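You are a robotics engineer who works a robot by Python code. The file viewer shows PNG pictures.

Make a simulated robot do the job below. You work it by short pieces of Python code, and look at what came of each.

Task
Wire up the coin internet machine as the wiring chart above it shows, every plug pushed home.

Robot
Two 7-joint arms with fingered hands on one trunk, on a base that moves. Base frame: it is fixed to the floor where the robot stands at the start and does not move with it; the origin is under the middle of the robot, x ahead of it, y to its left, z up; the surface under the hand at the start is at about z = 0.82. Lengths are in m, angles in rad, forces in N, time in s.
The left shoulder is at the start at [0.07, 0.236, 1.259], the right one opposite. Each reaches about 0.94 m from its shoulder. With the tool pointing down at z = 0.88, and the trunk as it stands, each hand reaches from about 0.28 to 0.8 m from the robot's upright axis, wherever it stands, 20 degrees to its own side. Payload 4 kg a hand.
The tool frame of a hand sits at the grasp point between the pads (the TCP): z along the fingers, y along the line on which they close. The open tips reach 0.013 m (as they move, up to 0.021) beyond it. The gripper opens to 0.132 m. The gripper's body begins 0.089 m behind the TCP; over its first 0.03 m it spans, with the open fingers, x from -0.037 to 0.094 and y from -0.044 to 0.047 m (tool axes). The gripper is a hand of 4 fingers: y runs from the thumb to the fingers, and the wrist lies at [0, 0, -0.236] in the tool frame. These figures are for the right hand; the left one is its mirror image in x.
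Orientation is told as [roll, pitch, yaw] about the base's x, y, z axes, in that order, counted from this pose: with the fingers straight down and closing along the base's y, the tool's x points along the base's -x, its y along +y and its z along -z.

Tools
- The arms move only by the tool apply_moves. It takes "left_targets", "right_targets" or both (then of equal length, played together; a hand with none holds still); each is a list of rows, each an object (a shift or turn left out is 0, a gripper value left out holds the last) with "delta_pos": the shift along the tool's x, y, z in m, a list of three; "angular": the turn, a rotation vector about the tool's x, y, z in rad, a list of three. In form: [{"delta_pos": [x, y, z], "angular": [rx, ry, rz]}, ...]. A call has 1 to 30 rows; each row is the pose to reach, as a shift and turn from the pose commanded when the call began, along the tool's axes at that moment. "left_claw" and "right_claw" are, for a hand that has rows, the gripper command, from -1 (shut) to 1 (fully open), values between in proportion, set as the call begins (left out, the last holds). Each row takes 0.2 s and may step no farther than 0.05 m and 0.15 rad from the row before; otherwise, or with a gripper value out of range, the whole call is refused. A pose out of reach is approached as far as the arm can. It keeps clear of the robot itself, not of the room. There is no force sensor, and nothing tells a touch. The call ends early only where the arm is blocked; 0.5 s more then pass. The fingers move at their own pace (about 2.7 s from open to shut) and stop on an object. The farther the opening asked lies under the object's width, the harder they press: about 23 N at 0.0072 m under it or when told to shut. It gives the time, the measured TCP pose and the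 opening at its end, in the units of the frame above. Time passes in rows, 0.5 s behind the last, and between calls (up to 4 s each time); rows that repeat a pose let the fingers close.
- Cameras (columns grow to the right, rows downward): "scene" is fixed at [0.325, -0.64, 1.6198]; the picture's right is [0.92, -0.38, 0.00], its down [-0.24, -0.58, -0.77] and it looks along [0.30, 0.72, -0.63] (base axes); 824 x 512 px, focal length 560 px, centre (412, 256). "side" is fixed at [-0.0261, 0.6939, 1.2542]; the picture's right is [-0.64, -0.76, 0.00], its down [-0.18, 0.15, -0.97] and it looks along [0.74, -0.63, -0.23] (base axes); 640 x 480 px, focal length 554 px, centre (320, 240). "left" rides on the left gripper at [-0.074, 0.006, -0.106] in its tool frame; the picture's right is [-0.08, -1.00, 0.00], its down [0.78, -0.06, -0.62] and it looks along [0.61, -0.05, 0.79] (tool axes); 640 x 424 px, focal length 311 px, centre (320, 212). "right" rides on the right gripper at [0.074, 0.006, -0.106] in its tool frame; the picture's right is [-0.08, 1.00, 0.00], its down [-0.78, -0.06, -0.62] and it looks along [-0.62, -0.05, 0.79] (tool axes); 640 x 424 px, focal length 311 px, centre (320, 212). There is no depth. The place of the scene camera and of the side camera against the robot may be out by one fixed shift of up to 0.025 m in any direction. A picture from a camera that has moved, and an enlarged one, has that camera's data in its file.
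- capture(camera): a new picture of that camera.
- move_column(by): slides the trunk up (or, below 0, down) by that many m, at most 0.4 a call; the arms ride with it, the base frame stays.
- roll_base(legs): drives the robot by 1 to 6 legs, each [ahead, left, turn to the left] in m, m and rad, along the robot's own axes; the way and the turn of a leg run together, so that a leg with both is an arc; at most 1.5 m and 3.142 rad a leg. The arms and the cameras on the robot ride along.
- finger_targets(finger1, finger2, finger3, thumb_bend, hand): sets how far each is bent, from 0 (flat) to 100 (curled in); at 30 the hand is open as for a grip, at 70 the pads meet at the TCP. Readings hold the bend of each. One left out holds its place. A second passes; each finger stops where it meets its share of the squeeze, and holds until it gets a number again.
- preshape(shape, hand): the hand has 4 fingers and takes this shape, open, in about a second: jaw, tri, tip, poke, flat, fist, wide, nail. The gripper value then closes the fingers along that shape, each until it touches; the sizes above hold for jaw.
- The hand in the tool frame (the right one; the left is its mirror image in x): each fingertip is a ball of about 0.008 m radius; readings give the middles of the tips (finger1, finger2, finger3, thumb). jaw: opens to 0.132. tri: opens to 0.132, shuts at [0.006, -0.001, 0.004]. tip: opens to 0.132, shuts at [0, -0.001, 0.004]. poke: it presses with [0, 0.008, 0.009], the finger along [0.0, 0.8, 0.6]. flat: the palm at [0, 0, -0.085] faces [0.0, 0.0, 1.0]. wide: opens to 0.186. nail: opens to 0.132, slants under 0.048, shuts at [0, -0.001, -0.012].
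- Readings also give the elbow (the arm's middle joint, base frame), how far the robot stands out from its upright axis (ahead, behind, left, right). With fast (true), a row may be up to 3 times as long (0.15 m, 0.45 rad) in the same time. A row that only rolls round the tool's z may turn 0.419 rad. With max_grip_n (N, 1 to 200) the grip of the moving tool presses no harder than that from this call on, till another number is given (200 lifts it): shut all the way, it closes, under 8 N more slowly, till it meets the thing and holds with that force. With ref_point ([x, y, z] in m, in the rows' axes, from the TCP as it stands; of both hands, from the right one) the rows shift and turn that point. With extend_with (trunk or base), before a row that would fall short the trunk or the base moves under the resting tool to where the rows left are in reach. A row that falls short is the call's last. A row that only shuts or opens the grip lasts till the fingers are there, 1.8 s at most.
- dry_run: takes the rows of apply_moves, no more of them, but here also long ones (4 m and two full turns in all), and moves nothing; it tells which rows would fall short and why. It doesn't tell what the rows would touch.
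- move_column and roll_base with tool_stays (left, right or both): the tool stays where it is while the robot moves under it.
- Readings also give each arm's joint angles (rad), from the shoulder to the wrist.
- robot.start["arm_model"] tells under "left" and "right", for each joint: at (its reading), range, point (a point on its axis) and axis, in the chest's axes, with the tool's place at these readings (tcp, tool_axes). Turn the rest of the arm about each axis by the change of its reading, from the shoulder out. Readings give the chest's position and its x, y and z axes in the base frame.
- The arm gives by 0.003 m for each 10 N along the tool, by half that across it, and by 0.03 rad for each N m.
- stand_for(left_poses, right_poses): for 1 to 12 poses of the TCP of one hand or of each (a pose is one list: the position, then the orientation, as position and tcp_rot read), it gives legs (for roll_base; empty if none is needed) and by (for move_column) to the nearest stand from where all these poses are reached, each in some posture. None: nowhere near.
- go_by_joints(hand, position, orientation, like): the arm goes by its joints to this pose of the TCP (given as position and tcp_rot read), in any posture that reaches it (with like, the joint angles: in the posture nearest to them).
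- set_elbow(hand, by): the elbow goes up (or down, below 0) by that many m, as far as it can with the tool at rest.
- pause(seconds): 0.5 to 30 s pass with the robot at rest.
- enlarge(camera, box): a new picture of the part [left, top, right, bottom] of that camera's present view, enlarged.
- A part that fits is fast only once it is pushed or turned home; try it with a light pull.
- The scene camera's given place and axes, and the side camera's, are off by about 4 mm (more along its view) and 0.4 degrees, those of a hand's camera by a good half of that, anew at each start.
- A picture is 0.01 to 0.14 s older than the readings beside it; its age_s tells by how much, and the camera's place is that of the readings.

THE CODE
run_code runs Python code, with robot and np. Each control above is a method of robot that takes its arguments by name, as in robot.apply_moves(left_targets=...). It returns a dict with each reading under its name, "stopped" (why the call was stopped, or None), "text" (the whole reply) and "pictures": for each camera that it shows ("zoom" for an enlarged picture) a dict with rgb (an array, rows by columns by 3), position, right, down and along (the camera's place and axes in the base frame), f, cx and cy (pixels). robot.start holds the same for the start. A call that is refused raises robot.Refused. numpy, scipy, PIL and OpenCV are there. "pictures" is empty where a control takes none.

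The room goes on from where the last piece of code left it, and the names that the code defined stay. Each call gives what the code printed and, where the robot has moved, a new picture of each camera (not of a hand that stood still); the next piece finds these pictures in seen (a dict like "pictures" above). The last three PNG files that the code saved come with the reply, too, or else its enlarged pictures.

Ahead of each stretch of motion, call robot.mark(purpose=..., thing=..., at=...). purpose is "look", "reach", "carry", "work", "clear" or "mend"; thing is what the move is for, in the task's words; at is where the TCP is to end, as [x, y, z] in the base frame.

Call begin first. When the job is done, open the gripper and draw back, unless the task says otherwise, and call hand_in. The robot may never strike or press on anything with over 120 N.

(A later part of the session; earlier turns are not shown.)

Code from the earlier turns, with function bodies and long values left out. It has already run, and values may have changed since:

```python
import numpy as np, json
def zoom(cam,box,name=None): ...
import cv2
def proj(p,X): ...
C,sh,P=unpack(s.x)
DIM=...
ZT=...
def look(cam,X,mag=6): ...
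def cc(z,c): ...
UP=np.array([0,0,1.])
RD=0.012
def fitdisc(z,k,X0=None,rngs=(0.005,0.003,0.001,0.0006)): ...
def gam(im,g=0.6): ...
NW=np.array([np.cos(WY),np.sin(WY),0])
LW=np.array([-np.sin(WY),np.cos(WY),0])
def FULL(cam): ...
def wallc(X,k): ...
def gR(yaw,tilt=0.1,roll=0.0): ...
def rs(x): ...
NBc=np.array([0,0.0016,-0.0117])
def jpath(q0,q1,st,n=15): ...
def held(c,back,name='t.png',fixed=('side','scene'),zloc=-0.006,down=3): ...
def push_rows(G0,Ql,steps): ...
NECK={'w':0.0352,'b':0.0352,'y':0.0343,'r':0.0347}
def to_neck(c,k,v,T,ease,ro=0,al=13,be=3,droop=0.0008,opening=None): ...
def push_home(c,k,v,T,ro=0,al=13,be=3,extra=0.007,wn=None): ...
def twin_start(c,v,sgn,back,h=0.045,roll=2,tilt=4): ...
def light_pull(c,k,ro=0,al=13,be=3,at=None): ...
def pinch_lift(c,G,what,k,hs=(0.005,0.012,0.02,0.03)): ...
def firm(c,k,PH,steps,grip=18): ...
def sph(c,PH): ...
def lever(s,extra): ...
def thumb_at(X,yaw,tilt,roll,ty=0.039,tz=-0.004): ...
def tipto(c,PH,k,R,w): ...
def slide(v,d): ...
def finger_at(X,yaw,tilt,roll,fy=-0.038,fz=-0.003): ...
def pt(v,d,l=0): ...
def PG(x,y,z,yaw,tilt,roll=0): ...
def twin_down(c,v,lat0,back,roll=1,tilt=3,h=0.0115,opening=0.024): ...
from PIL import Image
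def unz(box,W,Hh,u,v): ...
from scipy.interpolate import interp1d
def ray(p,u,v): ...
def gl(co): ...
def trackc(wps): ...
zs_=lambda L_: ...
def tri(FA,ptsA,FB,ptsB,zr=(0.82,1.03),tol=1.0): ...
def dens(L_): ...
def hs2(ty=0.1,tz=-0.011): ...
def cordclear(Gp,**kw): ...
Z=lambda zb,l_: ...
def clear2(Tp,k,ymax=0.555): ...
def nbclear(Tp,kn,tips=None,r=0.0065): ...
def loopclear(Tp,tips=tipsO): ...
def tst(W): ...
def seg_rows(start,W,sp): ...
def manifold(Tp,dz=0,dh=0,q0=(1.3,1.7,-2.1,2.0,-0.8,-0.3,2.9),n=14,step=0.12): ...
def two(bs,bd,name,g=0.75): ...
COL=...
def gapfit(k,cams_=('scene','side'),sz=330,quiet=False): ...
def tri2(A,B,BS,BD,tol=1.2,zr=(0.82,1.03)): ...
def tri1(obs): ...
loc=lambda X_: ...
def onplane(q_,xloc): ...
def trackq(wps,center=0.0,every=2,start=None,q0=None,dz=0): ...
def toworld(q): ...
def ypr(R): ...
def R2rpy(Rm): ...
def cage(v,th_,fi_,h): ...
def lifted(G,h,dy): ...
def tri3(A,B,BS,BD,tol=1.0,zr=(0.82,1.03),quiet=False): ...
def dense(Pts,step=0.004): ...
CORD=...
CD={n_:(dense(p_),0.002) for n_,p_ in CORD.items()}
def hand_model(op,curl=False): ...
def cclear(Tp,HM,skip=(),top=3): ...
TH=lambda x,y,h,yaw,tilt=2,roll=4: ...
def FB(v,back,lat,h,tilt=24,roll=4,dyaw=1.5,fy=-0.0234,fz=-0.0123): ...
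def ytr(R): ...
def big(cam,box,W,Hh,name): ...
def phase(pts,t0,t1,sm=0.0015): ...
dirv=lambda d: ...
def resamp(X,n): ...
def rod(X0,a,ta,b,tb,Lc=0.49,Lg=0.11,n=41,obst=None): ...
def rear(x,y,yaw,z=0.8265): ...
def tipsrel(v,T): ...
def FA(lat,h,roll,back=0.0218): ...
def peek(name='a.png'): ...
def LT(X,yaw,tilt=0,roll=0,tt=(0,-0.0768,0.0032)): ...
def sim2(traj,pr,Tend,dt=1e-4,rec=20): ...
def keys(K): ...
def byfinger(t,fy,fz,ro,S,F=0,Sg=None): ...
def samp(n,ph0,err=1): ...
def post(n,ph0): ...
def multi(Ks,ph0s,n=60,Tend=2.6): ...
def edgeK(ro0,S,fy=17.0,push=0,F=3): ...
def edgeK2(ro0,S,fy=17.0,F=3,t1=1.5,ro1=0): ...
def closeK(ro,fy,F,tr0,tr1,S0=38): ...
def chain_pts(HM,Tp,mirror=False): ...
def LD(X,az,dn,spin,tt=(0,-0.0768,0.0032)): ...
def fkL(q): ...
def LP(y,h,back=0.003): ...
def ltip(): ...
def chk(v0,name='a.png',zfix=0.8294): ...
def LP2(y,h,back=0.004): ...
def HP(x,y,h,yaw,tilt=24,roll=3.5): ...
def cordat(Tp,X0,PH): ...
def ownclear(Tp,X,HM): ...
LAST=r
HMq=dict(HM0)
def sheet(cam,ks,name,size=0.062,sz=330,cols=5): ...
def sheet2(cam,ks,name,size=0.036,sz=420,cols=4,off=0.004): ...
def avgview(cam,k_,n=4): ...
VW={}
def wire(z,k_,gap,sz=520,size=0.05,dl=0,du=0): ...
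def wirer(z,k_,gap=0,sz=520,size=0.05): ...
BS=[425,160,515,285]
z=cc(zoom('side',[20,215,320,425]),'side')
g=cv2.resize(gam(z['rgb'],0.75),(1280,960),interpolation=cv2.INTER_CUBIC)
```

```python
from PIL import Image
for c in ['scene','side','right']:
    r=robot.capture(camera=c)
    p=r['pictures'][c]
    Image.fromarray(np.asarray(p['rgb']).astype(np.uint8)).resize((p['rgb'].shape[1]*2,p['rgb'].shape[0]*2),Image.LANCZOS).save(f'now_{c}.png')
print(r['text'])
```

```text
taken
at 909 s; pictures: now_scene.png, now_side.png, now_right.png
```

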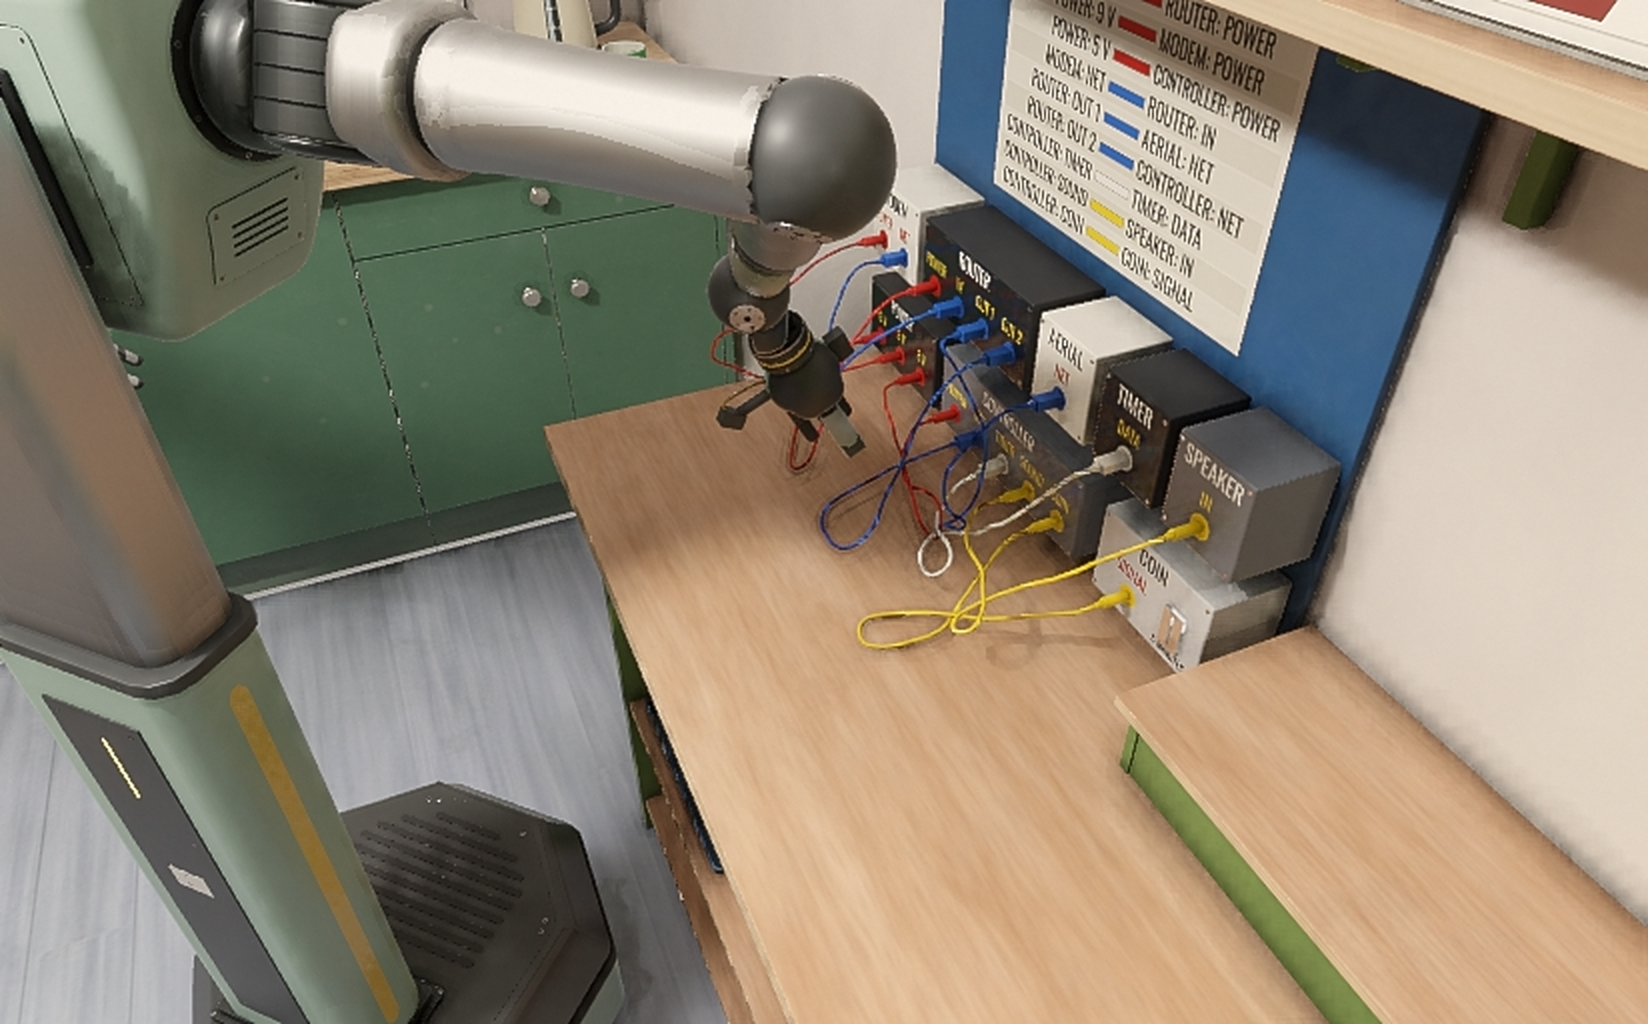

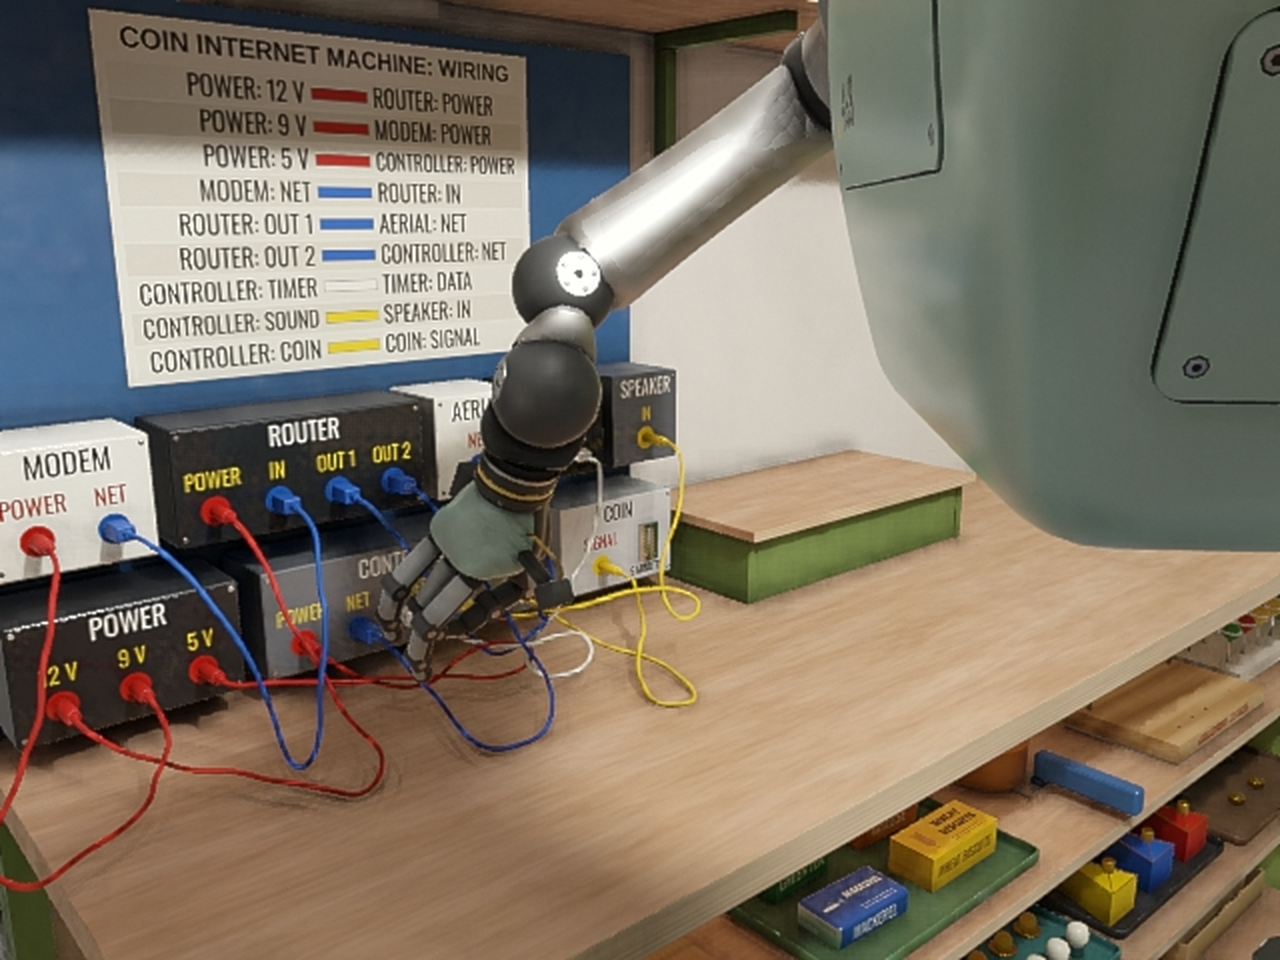

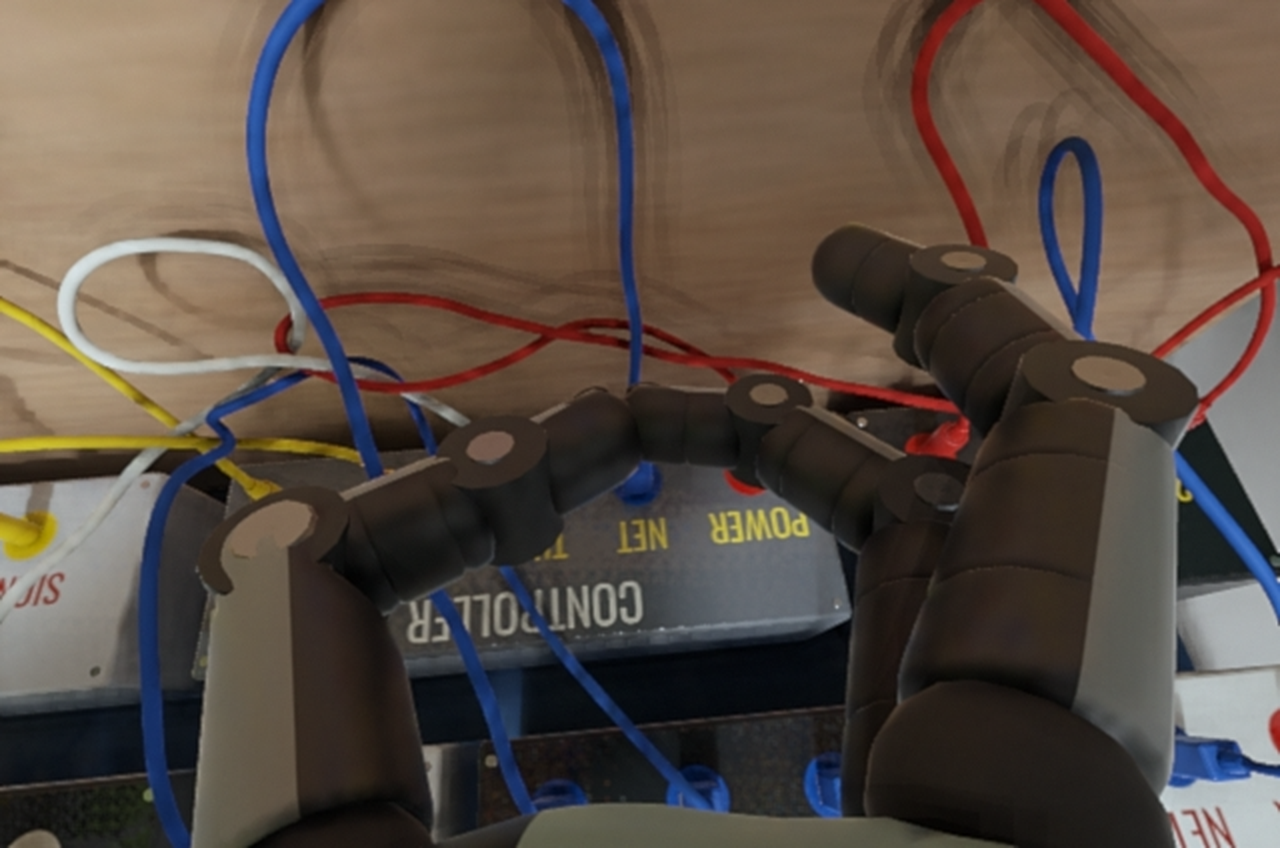

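```python
print({k:(np.round(v[0][[0,len(v[0])//2,-1]],3).tolist(),v[1]) for k,v in HMq.items()})
for k,v in CORD.items(): print(k,np.round(np.array(v),3).tolist())
print(P['P5'],P['RT_O1'],P['RT_IN'],P['RT_O2'],NW,LW,DIM,NECK,NBc)
print(LAST['text'])
```

```text
{'thumb': ([[0.0, 0.012, -0.013], [0.0, 0.051, -0.042], [0.0, 0.033, -0.088]], 0.0105), 'f2': ([[0.0, -0.01, -0.012], [0.0, -0.048, -0.042], [0.0, -0.033, -0.085]], 0.009), 'front': ([[0.023, -0.068, 0.006], [0.023, -0.052, -0.042], [0.023, -0.033, -0.085]], 0.0095), 'rear': ([[-0.023, -0.068, 0.006], [-0.023, -0.052, -0.042], [-0.023, -0.033, -0.085]], 0.0095), 'palm': ([[0.0, 0.016, -0.115], [0.0, -0.002, -0.115], [0.0, -0.016, -0.115]], 0.033), 'block': ([[0.03, -0.002, -0.096], [0.03, -0.002, -0.106], [0.03, -0.002, -0.112]], 0.009), 'wrist': ([[0.0, 0.0, -0.13], [0.0, 0.0, -0.152], [0.0, 0.0, -0.175]], 0.032), 'ball': ([[0.0, 0.0, -0.21], [0.0, 0.0, -0.225], [0.0, 0.0, -0.236]], 0.043), 'cam': ([[-0.03, -0.006, -0.115], [-0.057, -0.006, -0.112], [-0.08, -0.006, -0.11]], 0.014)}
B1 [[0.836, 0.325, 1.007], [0.808, 0.326, 1.0], [0.784, 0.332, 0.987], [0.761, 0.342, 0.967], [0.741, 0.349, 0.947], [0.724, 0.358, 0.92], [0.712, 0.368, 0.89], [0.705, 0.374, 0.868], [0.706, 0.379, 0.851], [0.716, 0.384, 0.838], [0.732, 0.388, 0.841], [0.744, 0.391, 0.859], [0.75, 0.397, 0.895], [0.752, 0.408, 0.929], [0.758, 0.423, 0.959], [0.772, 0.434, 0.984], [0.8, 0.45, 1.001], [0.833, 0.46, 1.007]]
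R1 [[0.835, 0.381, 1.007], [0.808, 0.378, 0.998], [0.784, 0.377, 0.979], [0.763, 0.374, 0.956], [0.747, 0.368, 0.931], [0.733, 0.358, 0.905], [0.719, 0.35, 0.878], [0.705, 0.339, 0.856], [0.693, 0.332, 0.841], [0.683, 0.342, 0.825], [0.681, 0.361, 0.823], [0.694, 0.387, 0.832], [0.717, 0.425, 0.845], [0.76, 0.475, 0.858], [0.83, 0.512, 0.872]]
R5 [[0.833, 0.399, 0.873], [0.82, 0.39, 0.87], [0.81, 0.365, 0.863], [0.804, 0.338, 0.857], [0.797, 0.313, 0.853], [0.792, 0.285, 0.85], [0.783, 0.249, 0.846], [0.775, 0.217, 0.84], [0.766, 0.18, 0.835], [0.76, 0.16, 0.84], [0.765, 0.155, 0.855], [0.779, 0.168, 0.863], [0.781, 0.2, 0.862], [0.771, 0.224, 0.861], [0.784, 0.27, 0.855], [0.799, 0.294, 0.862], [0.813, 0.307, 0.869], [0.837, 0.313, 0.872]]
W [[0.839, 0.203, 0.872], [0.82, 0.201, 0.87], [0.802, 0.193, 0.865], [0.784, 0.177, 0.862], [0.77, 0.164, 0.862], [0.767, 0.141, 0.859], [0.764, 0.115, 0.857], [0.745, 0.1, 0.85], [0.73, 0.115, 0.85], [0.757, 0.137, 0.863]]
B2 [[0.837, 0.27, 1.007], [0.816, 0.263, 1.002], [0.801, 0.248, 0.99], [0.79, 0.227, 0.973], [0.787, 0.206, 0.954], [0.789, 0.188, 0.932], [0.783, 0.172, 0.911], [0.773, 0.156, 0.883], [0.762, 0.152, 0.867], [0.746, 0.151, 0.862], [0.729, 0.155, 0.871], [0.718, 0.133, 0.891], [0.728, 0.118, 0.9], [0.725, 0.123, 0.921], [0.728, 0.129, 0.948], [0.744, 0.131, 0.968], [0.766, 0.127, 0.984], [0.79, 0.122, 1.0], [0.84, 0.121, 1.007]]
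B3up [[0.838, 0.214, 1.007], [0.815, 0.213, 1.0], [0.796, 0.211, 0.987], [0.78, 0.208, 0.971], [0.768, 0.205, 0.957], [0.756, 0.199, 0.941], [0.743, 0.19, 0.922], [0.732, 0.185, 0.905], [0.719, 0.181, 0.887], [0.707, 0.171, 0.868], [0.694, 0.17, 0.849], [0.681, 0.179, 0.833]]
B3low [[0.681, 0.179, 0.833], [0.671, 0.194, 0.823], [0.667, 0.218, 0.822], [0.673, 0.243, 0.825], [0.687, 0.255, 0.833], [0.708, 0.258, 0.842], [0.734, 0.256, 0.85], [0.762, 0.259, 0.858], [0.788, 0.257, 0.864], [0.815, 0.256, 0.87], [0.835, 0.256, 0.874]]
[0.87   0.4031 0.8723] [0.8729 0.2707 1.0073] [0.8718 0.3256 1.0073] [0.8742 0.2157 1.0072] [0.9997 0.0224 0.    ] [-0.0224  0.9997  0.    ] {'r': [np.float64(0.027895755855370314), np.float64(0.012194223369067378), np.float64(0.012194223369067378), 0.01, 0.0055, 0.0055, 0.008, 0.0035, 0.0026], 'y': [np.float64(0.0281290504248865), np.float64(0.01052395194380668), np.float64(0.01052395194380668), 0.014, 0.0035, 0.0035, 0.008, 0.0035, 0.0026], 'b': [np.float64(0.027188663375680436), np.float64(0.014330389299813999), np.float64(0.012390607529598049), 0.0135, 0.012, 0.009, 0.008, 0.0035, 0.0026], 'w': [np.float64(0.02687657773339306), np.float64(0.01621100356165984), np.float64(0.009520343788937567), 0.01, 0.012, 0.0045, 0.008, 0.0035, 0.0026]} {'w': 0.0352, 'b': 0.0352, 'y': 0.0343, 'r': 0.0347} [ 0.      0.0016 -0.0117]
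t: 909.0
left_position: [-0.1595, 0.8772, 0.8141]
left_tcp_rot: [0.008, 0.175, -1.528]
left_grip_width: 0.1317
left_shape: nail
left_bend: [1.0, 30.0, 1.0, 30.0]
left_fingertips: [[-0.0229, 0.1019, -0.0116], [-0.0002, 0.0746, 0.0045], [0.0222, 0.1025, -0.0117], [0.0001, -0.0762, 0.0037]]
left_joint angles: [1.122, 1.723, -2.131, 1.927, -0.454, -0.36, 0.827]
left_elbow: [-0.3128, 0.75, 1.3624]
right_position: [0.7039, 0.254, 0.9162]
right_tcp_rot: [0.055, -0.469, 0.052]
right_grip_width: 0.0443
right_shape: fingers
right_bend: [48.0, 76.0, 48.0, 60.0]
right_fingertips: [[0.0231, 0.0447, 0.0048], [-0.0007, 0.0029, -0.01], [-0.0232, 0.0453, 0.0055], [0.0004, -0.007, -0.0144]]
right_joint angles: [1.166, 1.607, -1.806, 2.171, -0.724, -0.737, 1.052]
right_elbow: [0.5599, -0.0258, 1.351]
right joints allow a turn about the tool's z of: [1.92, -4.014]
trunk travel left (down, up): [-0.843, 0.097]
robot x, y, heading: [0.084, 0.3177, 0.797]
stands out: [0.446, 0.288, 0.647, 0.653]
chest position: [0.0834, 0.3214, 1.362]
chest axes: [[0.6951, 0.7189, -0.0013], [-0.7189, 0.6951, -0.0002], [0.0008, 0.0011, 1.0]]
at 909 s; pictures: none, as the robot has not moved
```

```python
rows=[]
for cam in ['side','scene']:
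    tl=[]
    for k in ['P12','P9','P5','C_P']:
        z,d,n=avgview(cam,k,n=6);tl.append(wirer(z,k,0,sz=440));print(cam,k,None if d is None else np.round(d*1e3,1),n)
    rows.append(np.hstack(tl))
Image.fromarray(np.vstack(rows)).save('a.png')
rows=[]
for cam in ['side','scene']:
    tl=[]
    for k in ['MOD_N','RT_IN','RT_O1','RT_O2']:
        z,d,n=avgview(cam,k,n=6);tl.append(wire(z,k,0,sz=440));print(cam,k,None if d is None else np.round(d*1e3,1),n)
    rows.append(np.hstack(tl))
Image.fromarray(np.vstack(rows)).save('b.png')
```

```text
side P12 [0.  0.  0.1] 51
side P9 [-0. -0.  0.] 53
side P5 [-0.  -0.1  0. ] 51
side C_P [ 0.   0.  -0.1] 55
scene P12 [ 0.  -0.2  0.1] 34
scene P9 [-0.   0.1 -0.3] 46
scene P5 [ 0.  -0.2  0.2] 38
scene C_P [-0. -0. -0.] 56
side MOD_N [0.  0.  0.1] 52
side RT_IN [-0.   0.3  0.4] 47
side RT_O1 [0.  0.2 0. ] 50
side RT_O2 [0.  0.3 0.2] 53
scene MOD_N [ 0.   0.  -0.1] 54
scene RT_IN [ 0.  -0.6  0.3] 29
scene RT_O1 [-0.   0.1  0.4] 23
scene RT_O2 [0.  0.1 0.2] 21
at 909 s; pictures: a.png, b.png
```

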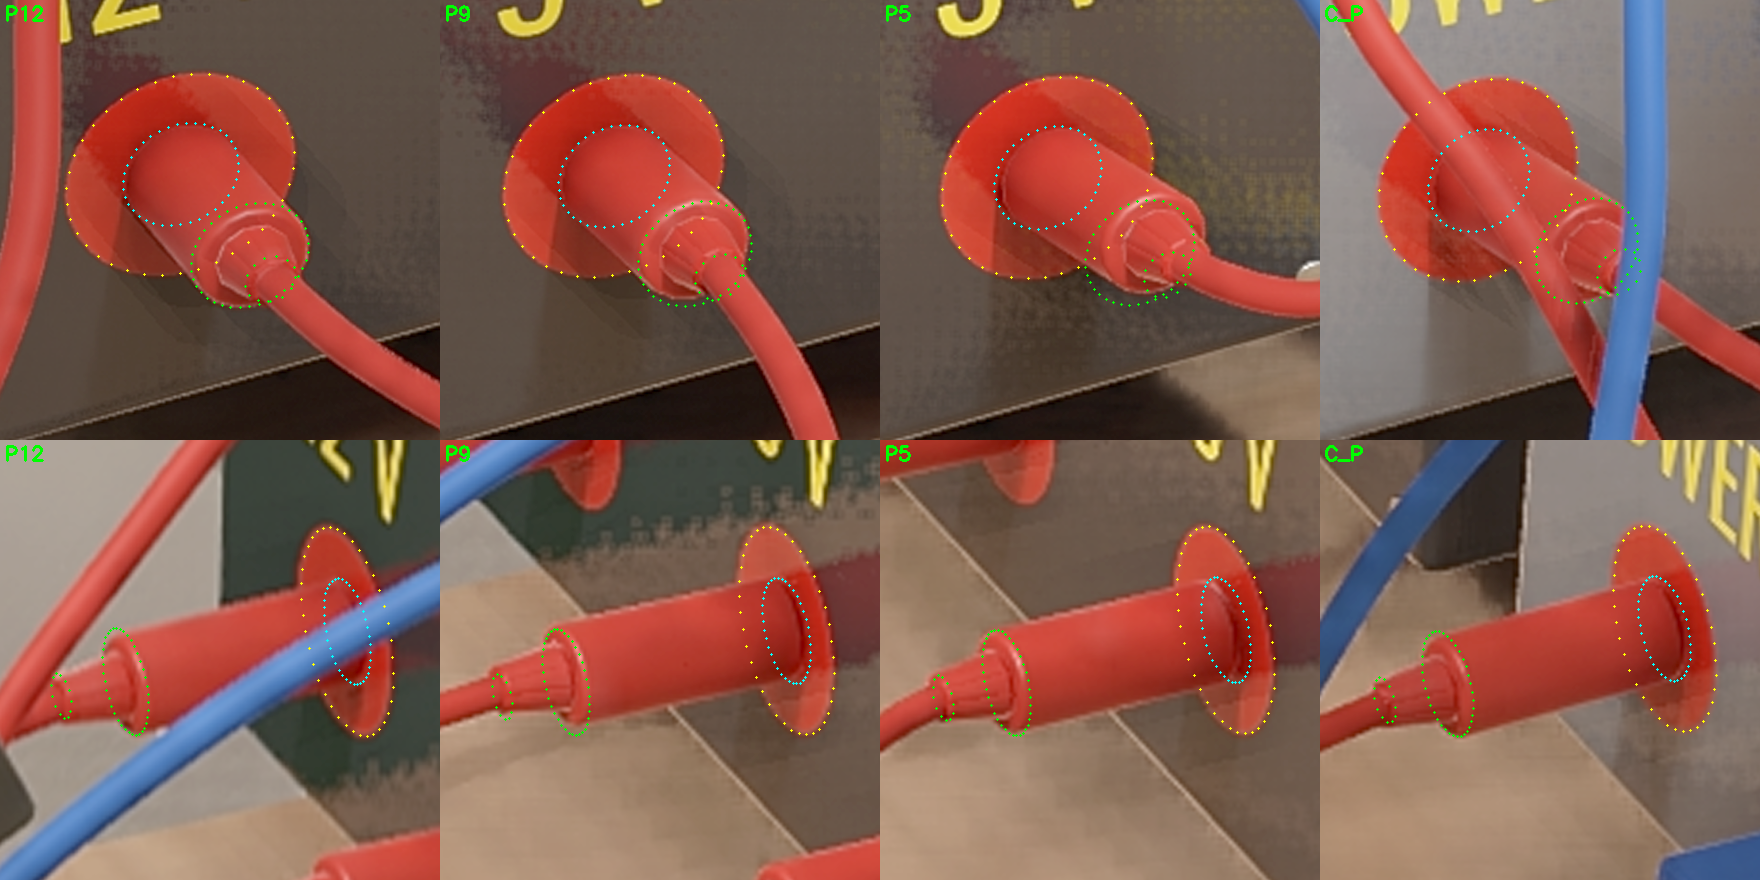

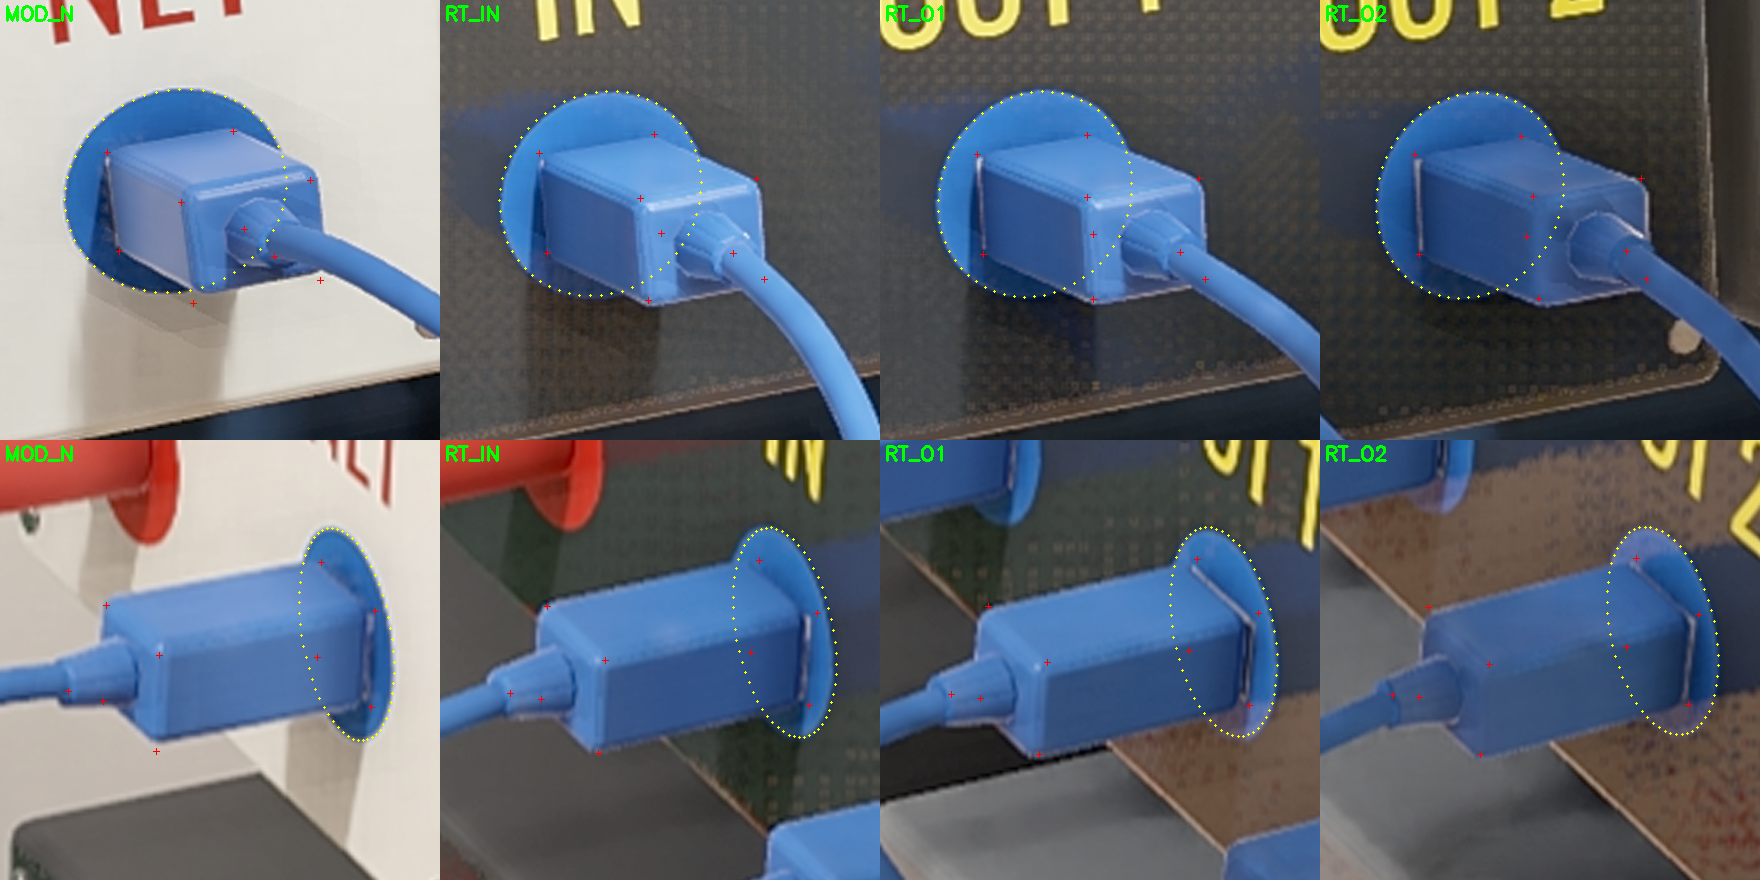

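```python
zS=robot.enlarge(camera='scene',box=[400,110,560,290])['pictures']['zoom']
print(zS['rgb'].shape)
def overlay(z,name,scale=1.0,extra=()):
    g=np.ascontiguousarray(gam(z['rgb'],0.75));g=cv2.resize(g,None,fx=scale,fy=scale,interpolation=cv2.INTER_CUBIC)
    for cn,C_ in CORD.items():
        for u,w in proj(z,np.array(C_)):
            if np.isfinite(u) and abs(u)<5000 and abs(w)<5000: cv2.circle(g,(int(u*scale),int(w*scale)),2,(0,255,0),-1)
    for X_ in extra:
        u,w=proj(z,np.array(X_));cv2.drawMarker(g,(int(u*scale),int(w*scale)),(255,0,255),cv2.MARKER_CROSS,9,1)
    Image.fromarray(g).save(name)
overlay(zS,'a.png',2.0)
zD=robot.enlarge(camera='side',box=[60,220,320,400])['pictures']['zoom'];print(zD['rgb'].shape)
overlay(zD,'b.png',2.0)
zR=robot.capture(camera='right')['pictures']['right'];zRc=cc(zR,'right');overlay(zRc,'c.png',2.0)
```

```text
(512, 824, 3)
(480, 640, 3)
at 909 s; pictures: a.png, b.png, c.png
```

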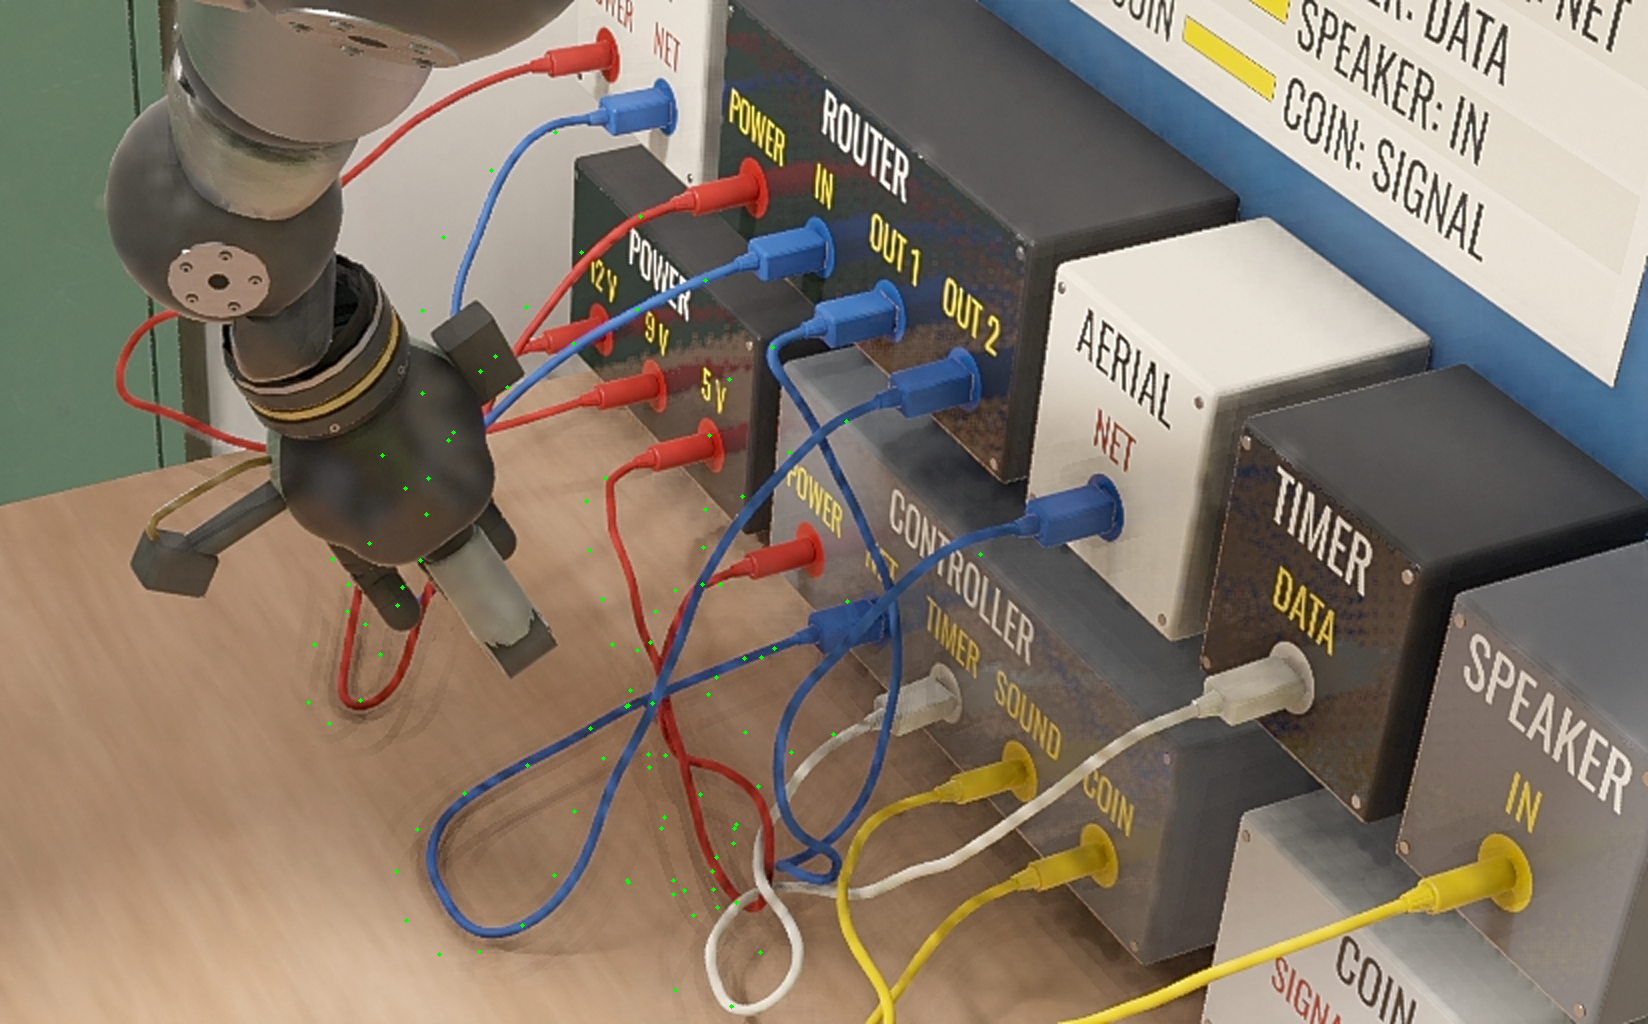

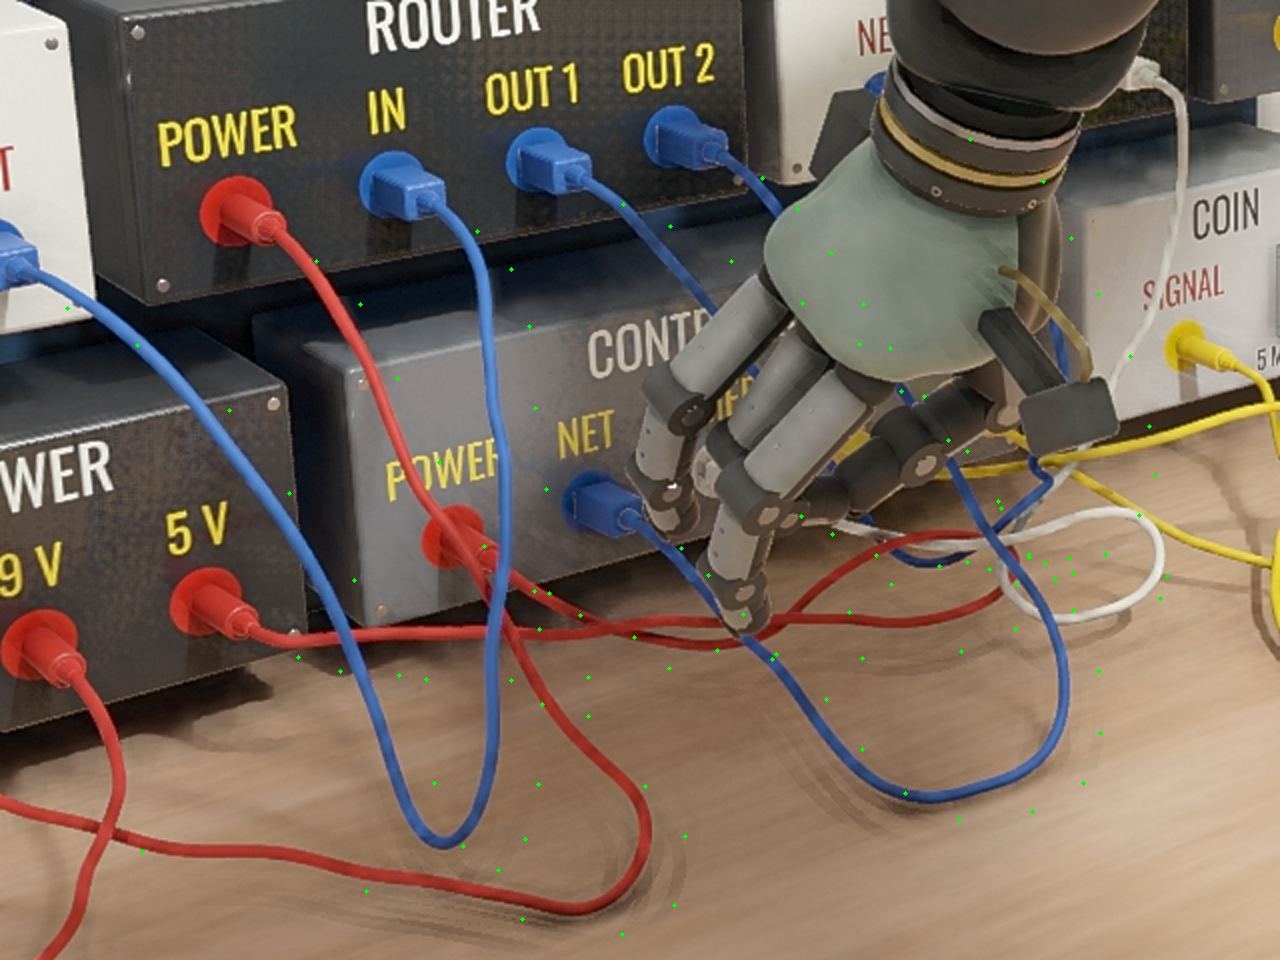

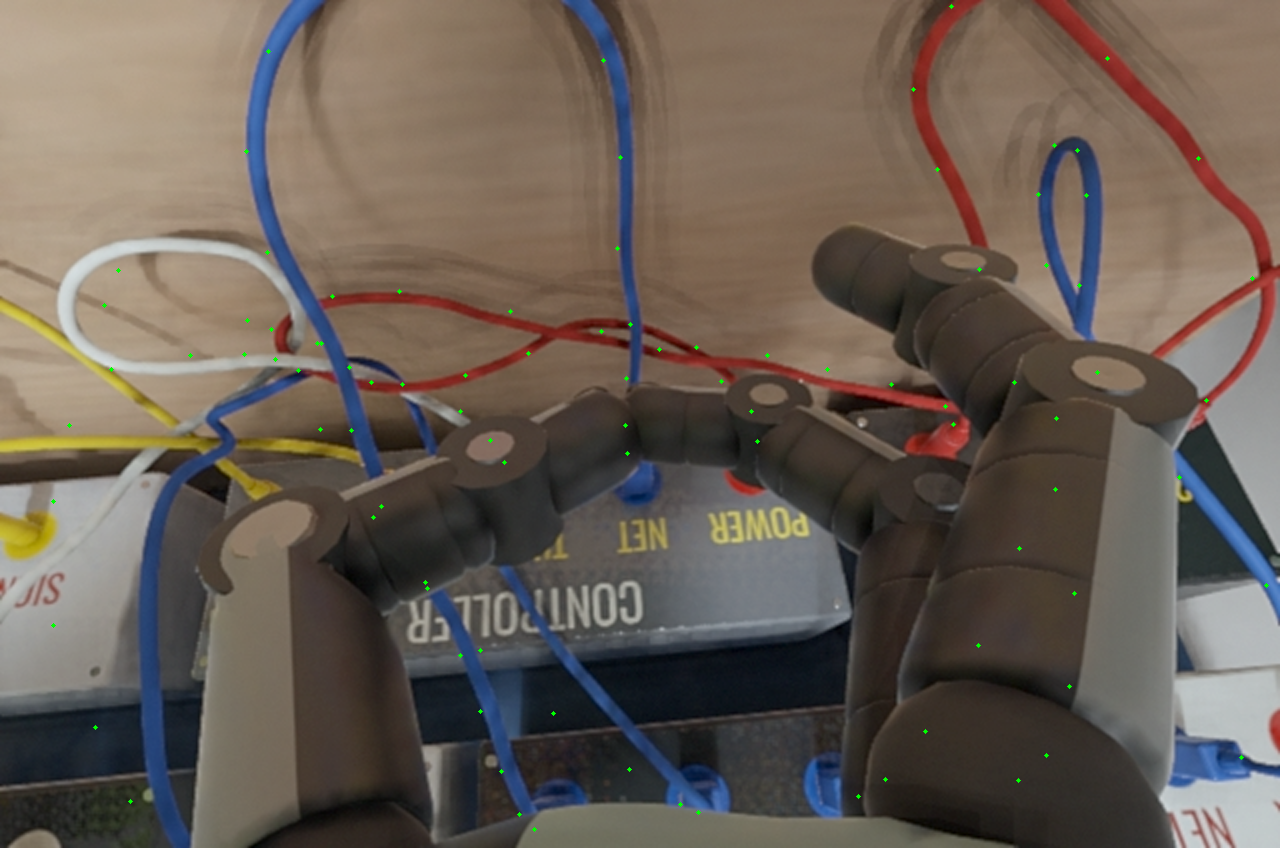

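```python
zSc=cc(zS,'scene');zDc=cc(zD,'side')
def tri2(zA,A,zB,B,sc=2.0,tol=2.0):
    B_=np.array(B,float)/sc;B_=interp1d(np.arange(len(B_)),B_,axis=0)(np.linspace(0,len(B_)-1,800));out=[]
    for a_ in A:
        o_,d_=ray(zA,a_[0]/sc,a_[1]/sc);ts=np.linspace(0.05,1.6,3100);X_=o_+np.outer(ts,d_);X_=X_[(X_[:,2]>0.82)&(X_[:,2]<1.03)&(X_[:,0]<0.87)&(X_[:,0]>0.65)]
        e_=np.linalg.norm(proj(zB,X_)[:,None]-B_[None],axis=2).min(1)
        out.append([np.round(X_[i],3).tolist() for i in range(1,len(X_)-1) if e_[i]<=e_[i-1] and e_[i]<=e_[i+1] and e_[i]<tol]);print(a_,out[-1])
    return out
A=[(805,328),(780,338),(773,355),(790,390),(820,435),(850,490),(875,545),(892,600),(898,660),(890,730),(865,790),(830,840),(785,865)]
B=[(715,830),(700,808),(640,740),(570,660),(510,572),(432,450),(405,395),(375,365),(355,360),(300,375),(215,415)]
tri2(zSc,A,zRc,B);print()
tri2(zSc,A[:6],zDc,[(585,180),(620,203),(665,255),(712,308),(755,370),(835,470),(870,522),(900,555),(935,565),(975,550),(1045,480)]);print()
A=[(640,462),(615,474),(608,500),(615,540),(630,580),(645,630),(660,680),(680,760),(700,840),(725,890)]
tri2(zSc,A,zDc,[(255,630),(275,642),(300,642),(360,634),(440,632),(520,635),(600,630),(680,622),(760,620),(840,620),(900,622),(960,612),(1005,592)]);
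```

```text
(805, 328) [[0.837, 0.271, 1.007]]
(780, 338) [[0.827, 0.271, 1.006]]
(773, 355) [[0.822, 0.267, 1.001]]
(790, 390) [[0.826, 0.258, 0.99]]
(820, 435) [[0.833, 0.246, 0.976]]
(850, 490) [[0.84, 0.231, 0.958]]
(875, 545) [[0.845, 0.218, 0.94]]
(892, 600) [[0.848, 0.206, 0.922]]
(898, 660) [[0.846, 0.195, 0.902]]
(890, 730) [[0.837, 0.182, 0.88]]
(865, 790) [[0.823, 0.172, 0.862]]
(830, 840) [[0.806, 0.165, 0.848]]
(785, 865) [[0.775, 0.145, 0.86]]

(805, 328) [[0.837, 0.271, 1.008]]
(780, 338) [[0.827, 0.271, 1.006]]
(773, 355) [[0.822, 0.266, 1.002]]
(790, 390) [[0.825, 0.257, 0.991]]
(820, 435) [[0.832, 0.244, 0.977]]
(850, 490) [[0.839, 0.229, 0.96]]

(640, 462) []
(615, 474) [[0.821, 0.397, 0.873]]
(608, 500) [[0.81, 0.379, 0.873]]
(615, 540) [[0.801, 0.354, 0.87]]
(630, 580) [[0.798, 0.332, 0.865]]
(645, 630) [[0.792, 0.303, 0.859]]
(660, 680) [[0.785, 0.273, 0.857]]
(680, 760) [[0.773, 0.23, 0.85]]
(700, 840) [[0.764, 0.191, 0.841]]
(725, 890) [[0.759, 0.161, 0.841]]
at 909 s; pictures: none, as the robot has not moved
```

```python
CORD['B2']=[[0.837,0.271,1.007],[0.827,0.271,1.006],[0.822,0.267,1.001],[0.826,0.258,0.99],[0.833,0.246,0.976],[0.84,0.231,0.958],[0.845,0.218,0.94],[0.848,0.206,0.922],[0.846,0.195,0.902],[0.837,0.182,0.88],[0.823,0.172,0.862],[0.806,0.165,0.848],[0.775,0.145,0.86]]
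CORD['R5']=[[0.833,0.401,0.873],[0.821,0.397,0.873],[0.81,0.379,0.873],[0.801,0.354,0.87],[0.798,0.332,0.865],[0.792,0.303,0.859],[0.785,0.273,0.857],[0.773,0.23,0.85],[0.764,0.191,0.841],[0.759,0.161,0.841]]+[list(a) for a in CORD['R5'][10:]]
print({k:(len(v[0]),v[1]) for k,v in CD.items()})
for k in ('B2','R5'): CD[k]=(dense(CORD[k]),CD[k][1])
def hm_poke(front=0,rear=48):
    H=dict(HMq)
    sp=[[0.103,-0.012],[0.087,-0.029],[0.063,-0.053]]
    H['front']=(dense([[0.023,-a,b] for a,b in sp]+[[0.023,-0.033,-0.085]]),0.009)
    sp=[[0.045,0.005],[0.052,-0.014],[0.048,-0.044]]
    H['rear']=(dense([[-0.023,-a,b] for a,b in sp]+[[-0.023,-0.033,-0.085]]),0.0095)
    return H
HMp=hm_poke();TIP=np.array([0.023,-0.103,-0.012])
BC=P['P5']-NW*0.0353+UP*0.0118-LW*0.0017
from scipy.spatial import cKDTree
OB={cn:(cKDTree(Cp),cr) for cn,(Cp,cr) in CD.items()}
for k in ['C_P','C_N','C_T','RT_P','RT_IN','RT_O1','RT_O2','MOD_N','P9']: OB['pl'+k]=(cKDTree(dense([P[k],P[k]-NW*0.028])),0.008)
def fclear(Tp,HM,skip=(),top=4):
    out=[]
    for hn,(Hp,hr) in HM.items():
        X_=Tp[0]+Hp@Tp[1].T
        for cn,(tr,cr) in OB.items():
            if (hn,cn) in skip: continue
            out.append((round((tr.query(X_)[0].min()-hr-cr)*1e3,1),hn,cn))
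        out.append((round((X_[:,2].min()-ZT-hr)*1e3,1),hn,'bench'));out.append((round((-((X_-P['P5'])@NW).max()-hr)*1e3,1),hn,'wall'))
    return sorted(out)[:top]
def pokeT(yaw,tilt,roll,tip=None):
    R=gR(np.radians(yaw),np.radians(tilt),np.radians(roll));return (BC if tip is None else tip)-R@TIP,R
print(np.round(gR(0,0,0),2),np.round(gR(0,0,0.3),2))
res=[]
for yaw in range(-50,41,10):
    for tilt in range(0,71,10):
        for roll in range(-40,41,10):
            T_=pokeT(yaw,tilt,roll);c_=fclear(T_,HMp,skip={('front','R5')})
            res.append((c_[0][0],yaw,tilt,roll,c_))
res.sort(key=lambda a:-a[0])
for r_ in res[:25]: print(r_[1:4],r_[4])
```

```text
{'B1': (124, 0.002), 'R1': (126, 0.002), 'R5': (120, 0.002), 'W': (56, 0.002), 'B2': (123, 0.002), 'B3up': (63, 0.002), 'B3low': (63, 0.002), 'plugs': (102, 0.008)}
[[ 1.  0.  0.]
 [ 0. -1.  0.]
 [ 0.  0. -1.]] [[ 1.    0.    0.  ]
 [ 0.   -0.96  0.3 ]
 [ 0.   -0.3  -0.96]]
(-50, 10, -20) [(np.float64(-4.0), 'front', 'plugs'), (np.float64(-1.9), 'rear', 'B1'), (np.float64(-0.7), 'thumb', 'B1'), (np.float64(0.6), 'front', 'R1')]
(-50, 30, -10) [(np.float64(-4.0), 'front', 'plugs'), (np.float64(-2.0), 'palm', 'B1'), (np.float64(-1.7), 'f2', 'B1'), (np.float64(-1.7), 'rear', 'B1')]
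(-50, 30, 0) [(np.float64(-4.0), 'front', 'plugs'), (np.float64(-2.2), 'f2', 'B1'), (np.float64(-0.5), 'rear', 'B1'), (np.float64(0.4), 'front', 'R1')]
(-50, 30, 10) [(np.float64(-4.0), 'front', 'plugs'), (np.float64(-3.3), 'f2', 'B1'), (np.float64(-2.8), 'front', 'R1'), (np.float64(-2.7), 'thumb', 'R1')]
(-50, 70, -20) [(np.float64(-4.0), 'front', 'plugs'), (np.float64(-4.0), 'rear', 'B1'), (np.float64(-3.9), 'front', 'B1'), (np.float64(-2.8), 'f2', 'B1')]
(-40, 10, -30) [(np.float64(-4.0), 'front', 'plugs'), (np.float64(2.4), 'palm', 'R1'), (np.float64(3.3), 'rear', 'B1'), (np.float64(3.3), 'thumb', 'B1')]
(-40, 20, -20) [(np.float64(-4.0), 'front', 'plugs'), (np.float64(-2.7), 'rear', 'B1'), (np.float64(-0.3), 'front', 'R1'), (np.float64(2.8), 'palm', 'R1')]
(-40, 20, -10) [(np.float64(-4.0), 'front', 'plugs'), (np.float64(-3.8), 'front', 'R1'), (np.float64(-2.5), 'rear', 'B1'), (np.float64(-0.8), 'palm', 'R1')]
(-30, 0, 20) [(np.float64(-4.0), 'front', 'plugs'), (np.float64(-0.3), 'palm', 'B1'), (np.float64(5.7), 'rear', 'R1'), (np.float64(6.8), 'rear', 'B1')]
(-30, 10, -40) [(np.float64(-4.0), 'front', 'plugs'), (np.float64(-0.9), 'palm', 'B1'), (np.float64(0.8), 'thumb', 'B1'), (np.float64(1.8), 'block', 'R1')]
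(-30, 10, -30) [(np.float64(-4.0), 'front', 'plugs'), (np.float64(-3.4), 'palm', 'R1'), (np.float64(5.2), 'block', 'R1'), (np.float64(6.1), 'front', 'R1')]
(-30, 20, -30) [(np.float64(-4.0), 'front', 'plugs'), (np.float64(2.9), 'palm', 'B1'), (np.float64(3.1), 'palm', 'R1'), (np.float64(5.5), 'front', 'R1')]
(-30, 20, -20) [(np.float64(-4.0), 'front', 'plugs'), (np.float64(-3.8), 'palm', 'R1'), (np.float64(-1.3), 'f2', 'R1'), (np.float64(-0.8), 'front', 'R1')]
(-30, 30, -30) [(np.float64(-4.0), 'front', 'plugs'), (np.float64(-0.5), 'palm', 'B1'), (np.float64(2.0), 'rear', 'B1'), (np.float64(7.1), 'front', 'R1')]
(-30, 30, -20) [(np.float64(-4.0), 'front', 'plugs'), (np.float64(-3.5), 'front', 'R1'), (np.float64(1.4), 'palm', 'R1'), (np.float64(2.1), 'f2', 'R1')]
(-30, 40, -30) [(np.float64(-4.0), 'front', 'plugs'), (np.float64(-0.6), 'palm', 'B1'), (np.float64(1.6), 'rear', 'B1'), (np.float64(9.2), 'front', 'R1')]
(-30, 40, -20) [(np.float64(-4.0), 'front', 'plugs'), (np.float64(-1.7), 'front', 'R1'), (np.float64(3.9), 'rear', 'B1'), (np.float64(4.4), 'palm', 'R1')]
(-30, 50, -30) [(np.float64(-4.0), 'front', 'plugs'), (np.float64(2.1), 'palm', 'B1'), (np.float64(3.6), 'rear', 'B1'), (np.float64(5.3), 'rear', 'R5')]
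(-30, 50, -20) [(np.float64(-4.0), 'front', 'plugs'), (np.float64(1.1), 'front', 'R1'), (np.float64(3.8), 'rear', 'B1'), (np.float64(5.1), 'rear', 'R5')]
(-30, 60, -40) [(np.float64(-4.0), 'front', 'plugs'), (np.float64(0.5), 'palm', 'B1'), (np.float64(1.5), 'f2', 'B1'), (np.float64(5.3), 'rear', 'B1')]
(-30, 60, -30) [(np.float64(-4.0), 'front', 'plugs'), (np.float64(-1.7), 'rear', 'R5'), (np.float64(5.8), 'f2', 'B1'), (np.float64(6.2), 'rear', 'B1')]
(-30, 60, -20) [(np.float64(-4.0), 'front', 'plugs'), (np.float64(-0.1), 'rear', 'R5'), (np.float64(3.5), 'palm', 'B1'), (np.float64(4.2), 'front', 'R1')]
(-30, 70, -40) [(np.float64(-4.0), 'front', 'plugs'), (np.float64(2.8), 'front', 'B1'), (np.float64(4.3), 'f2', 'B1'), (np.float64(6.2), 'rear', 'R5')]
(-30, 70, -20) [(np.float64(-4.0), 'front', 'plugs'), (np.float64(-3.3), 'palm', 'B1'), (np.float64(-2.8), 'rear', 'R5'), (np.float64(6.0), 'front', 'R1')]
(-20, 10, -40) [(np.float64(-4.0), 'front', 'plugs'), (np.float64(-0.0), 'block', 'R1'), (np.float64(2.7), 'palm', 'R1'), (np.float64(4.3), 'palm', 'B1')]
at 909 s; pictures: none, as the robot has not moved
```

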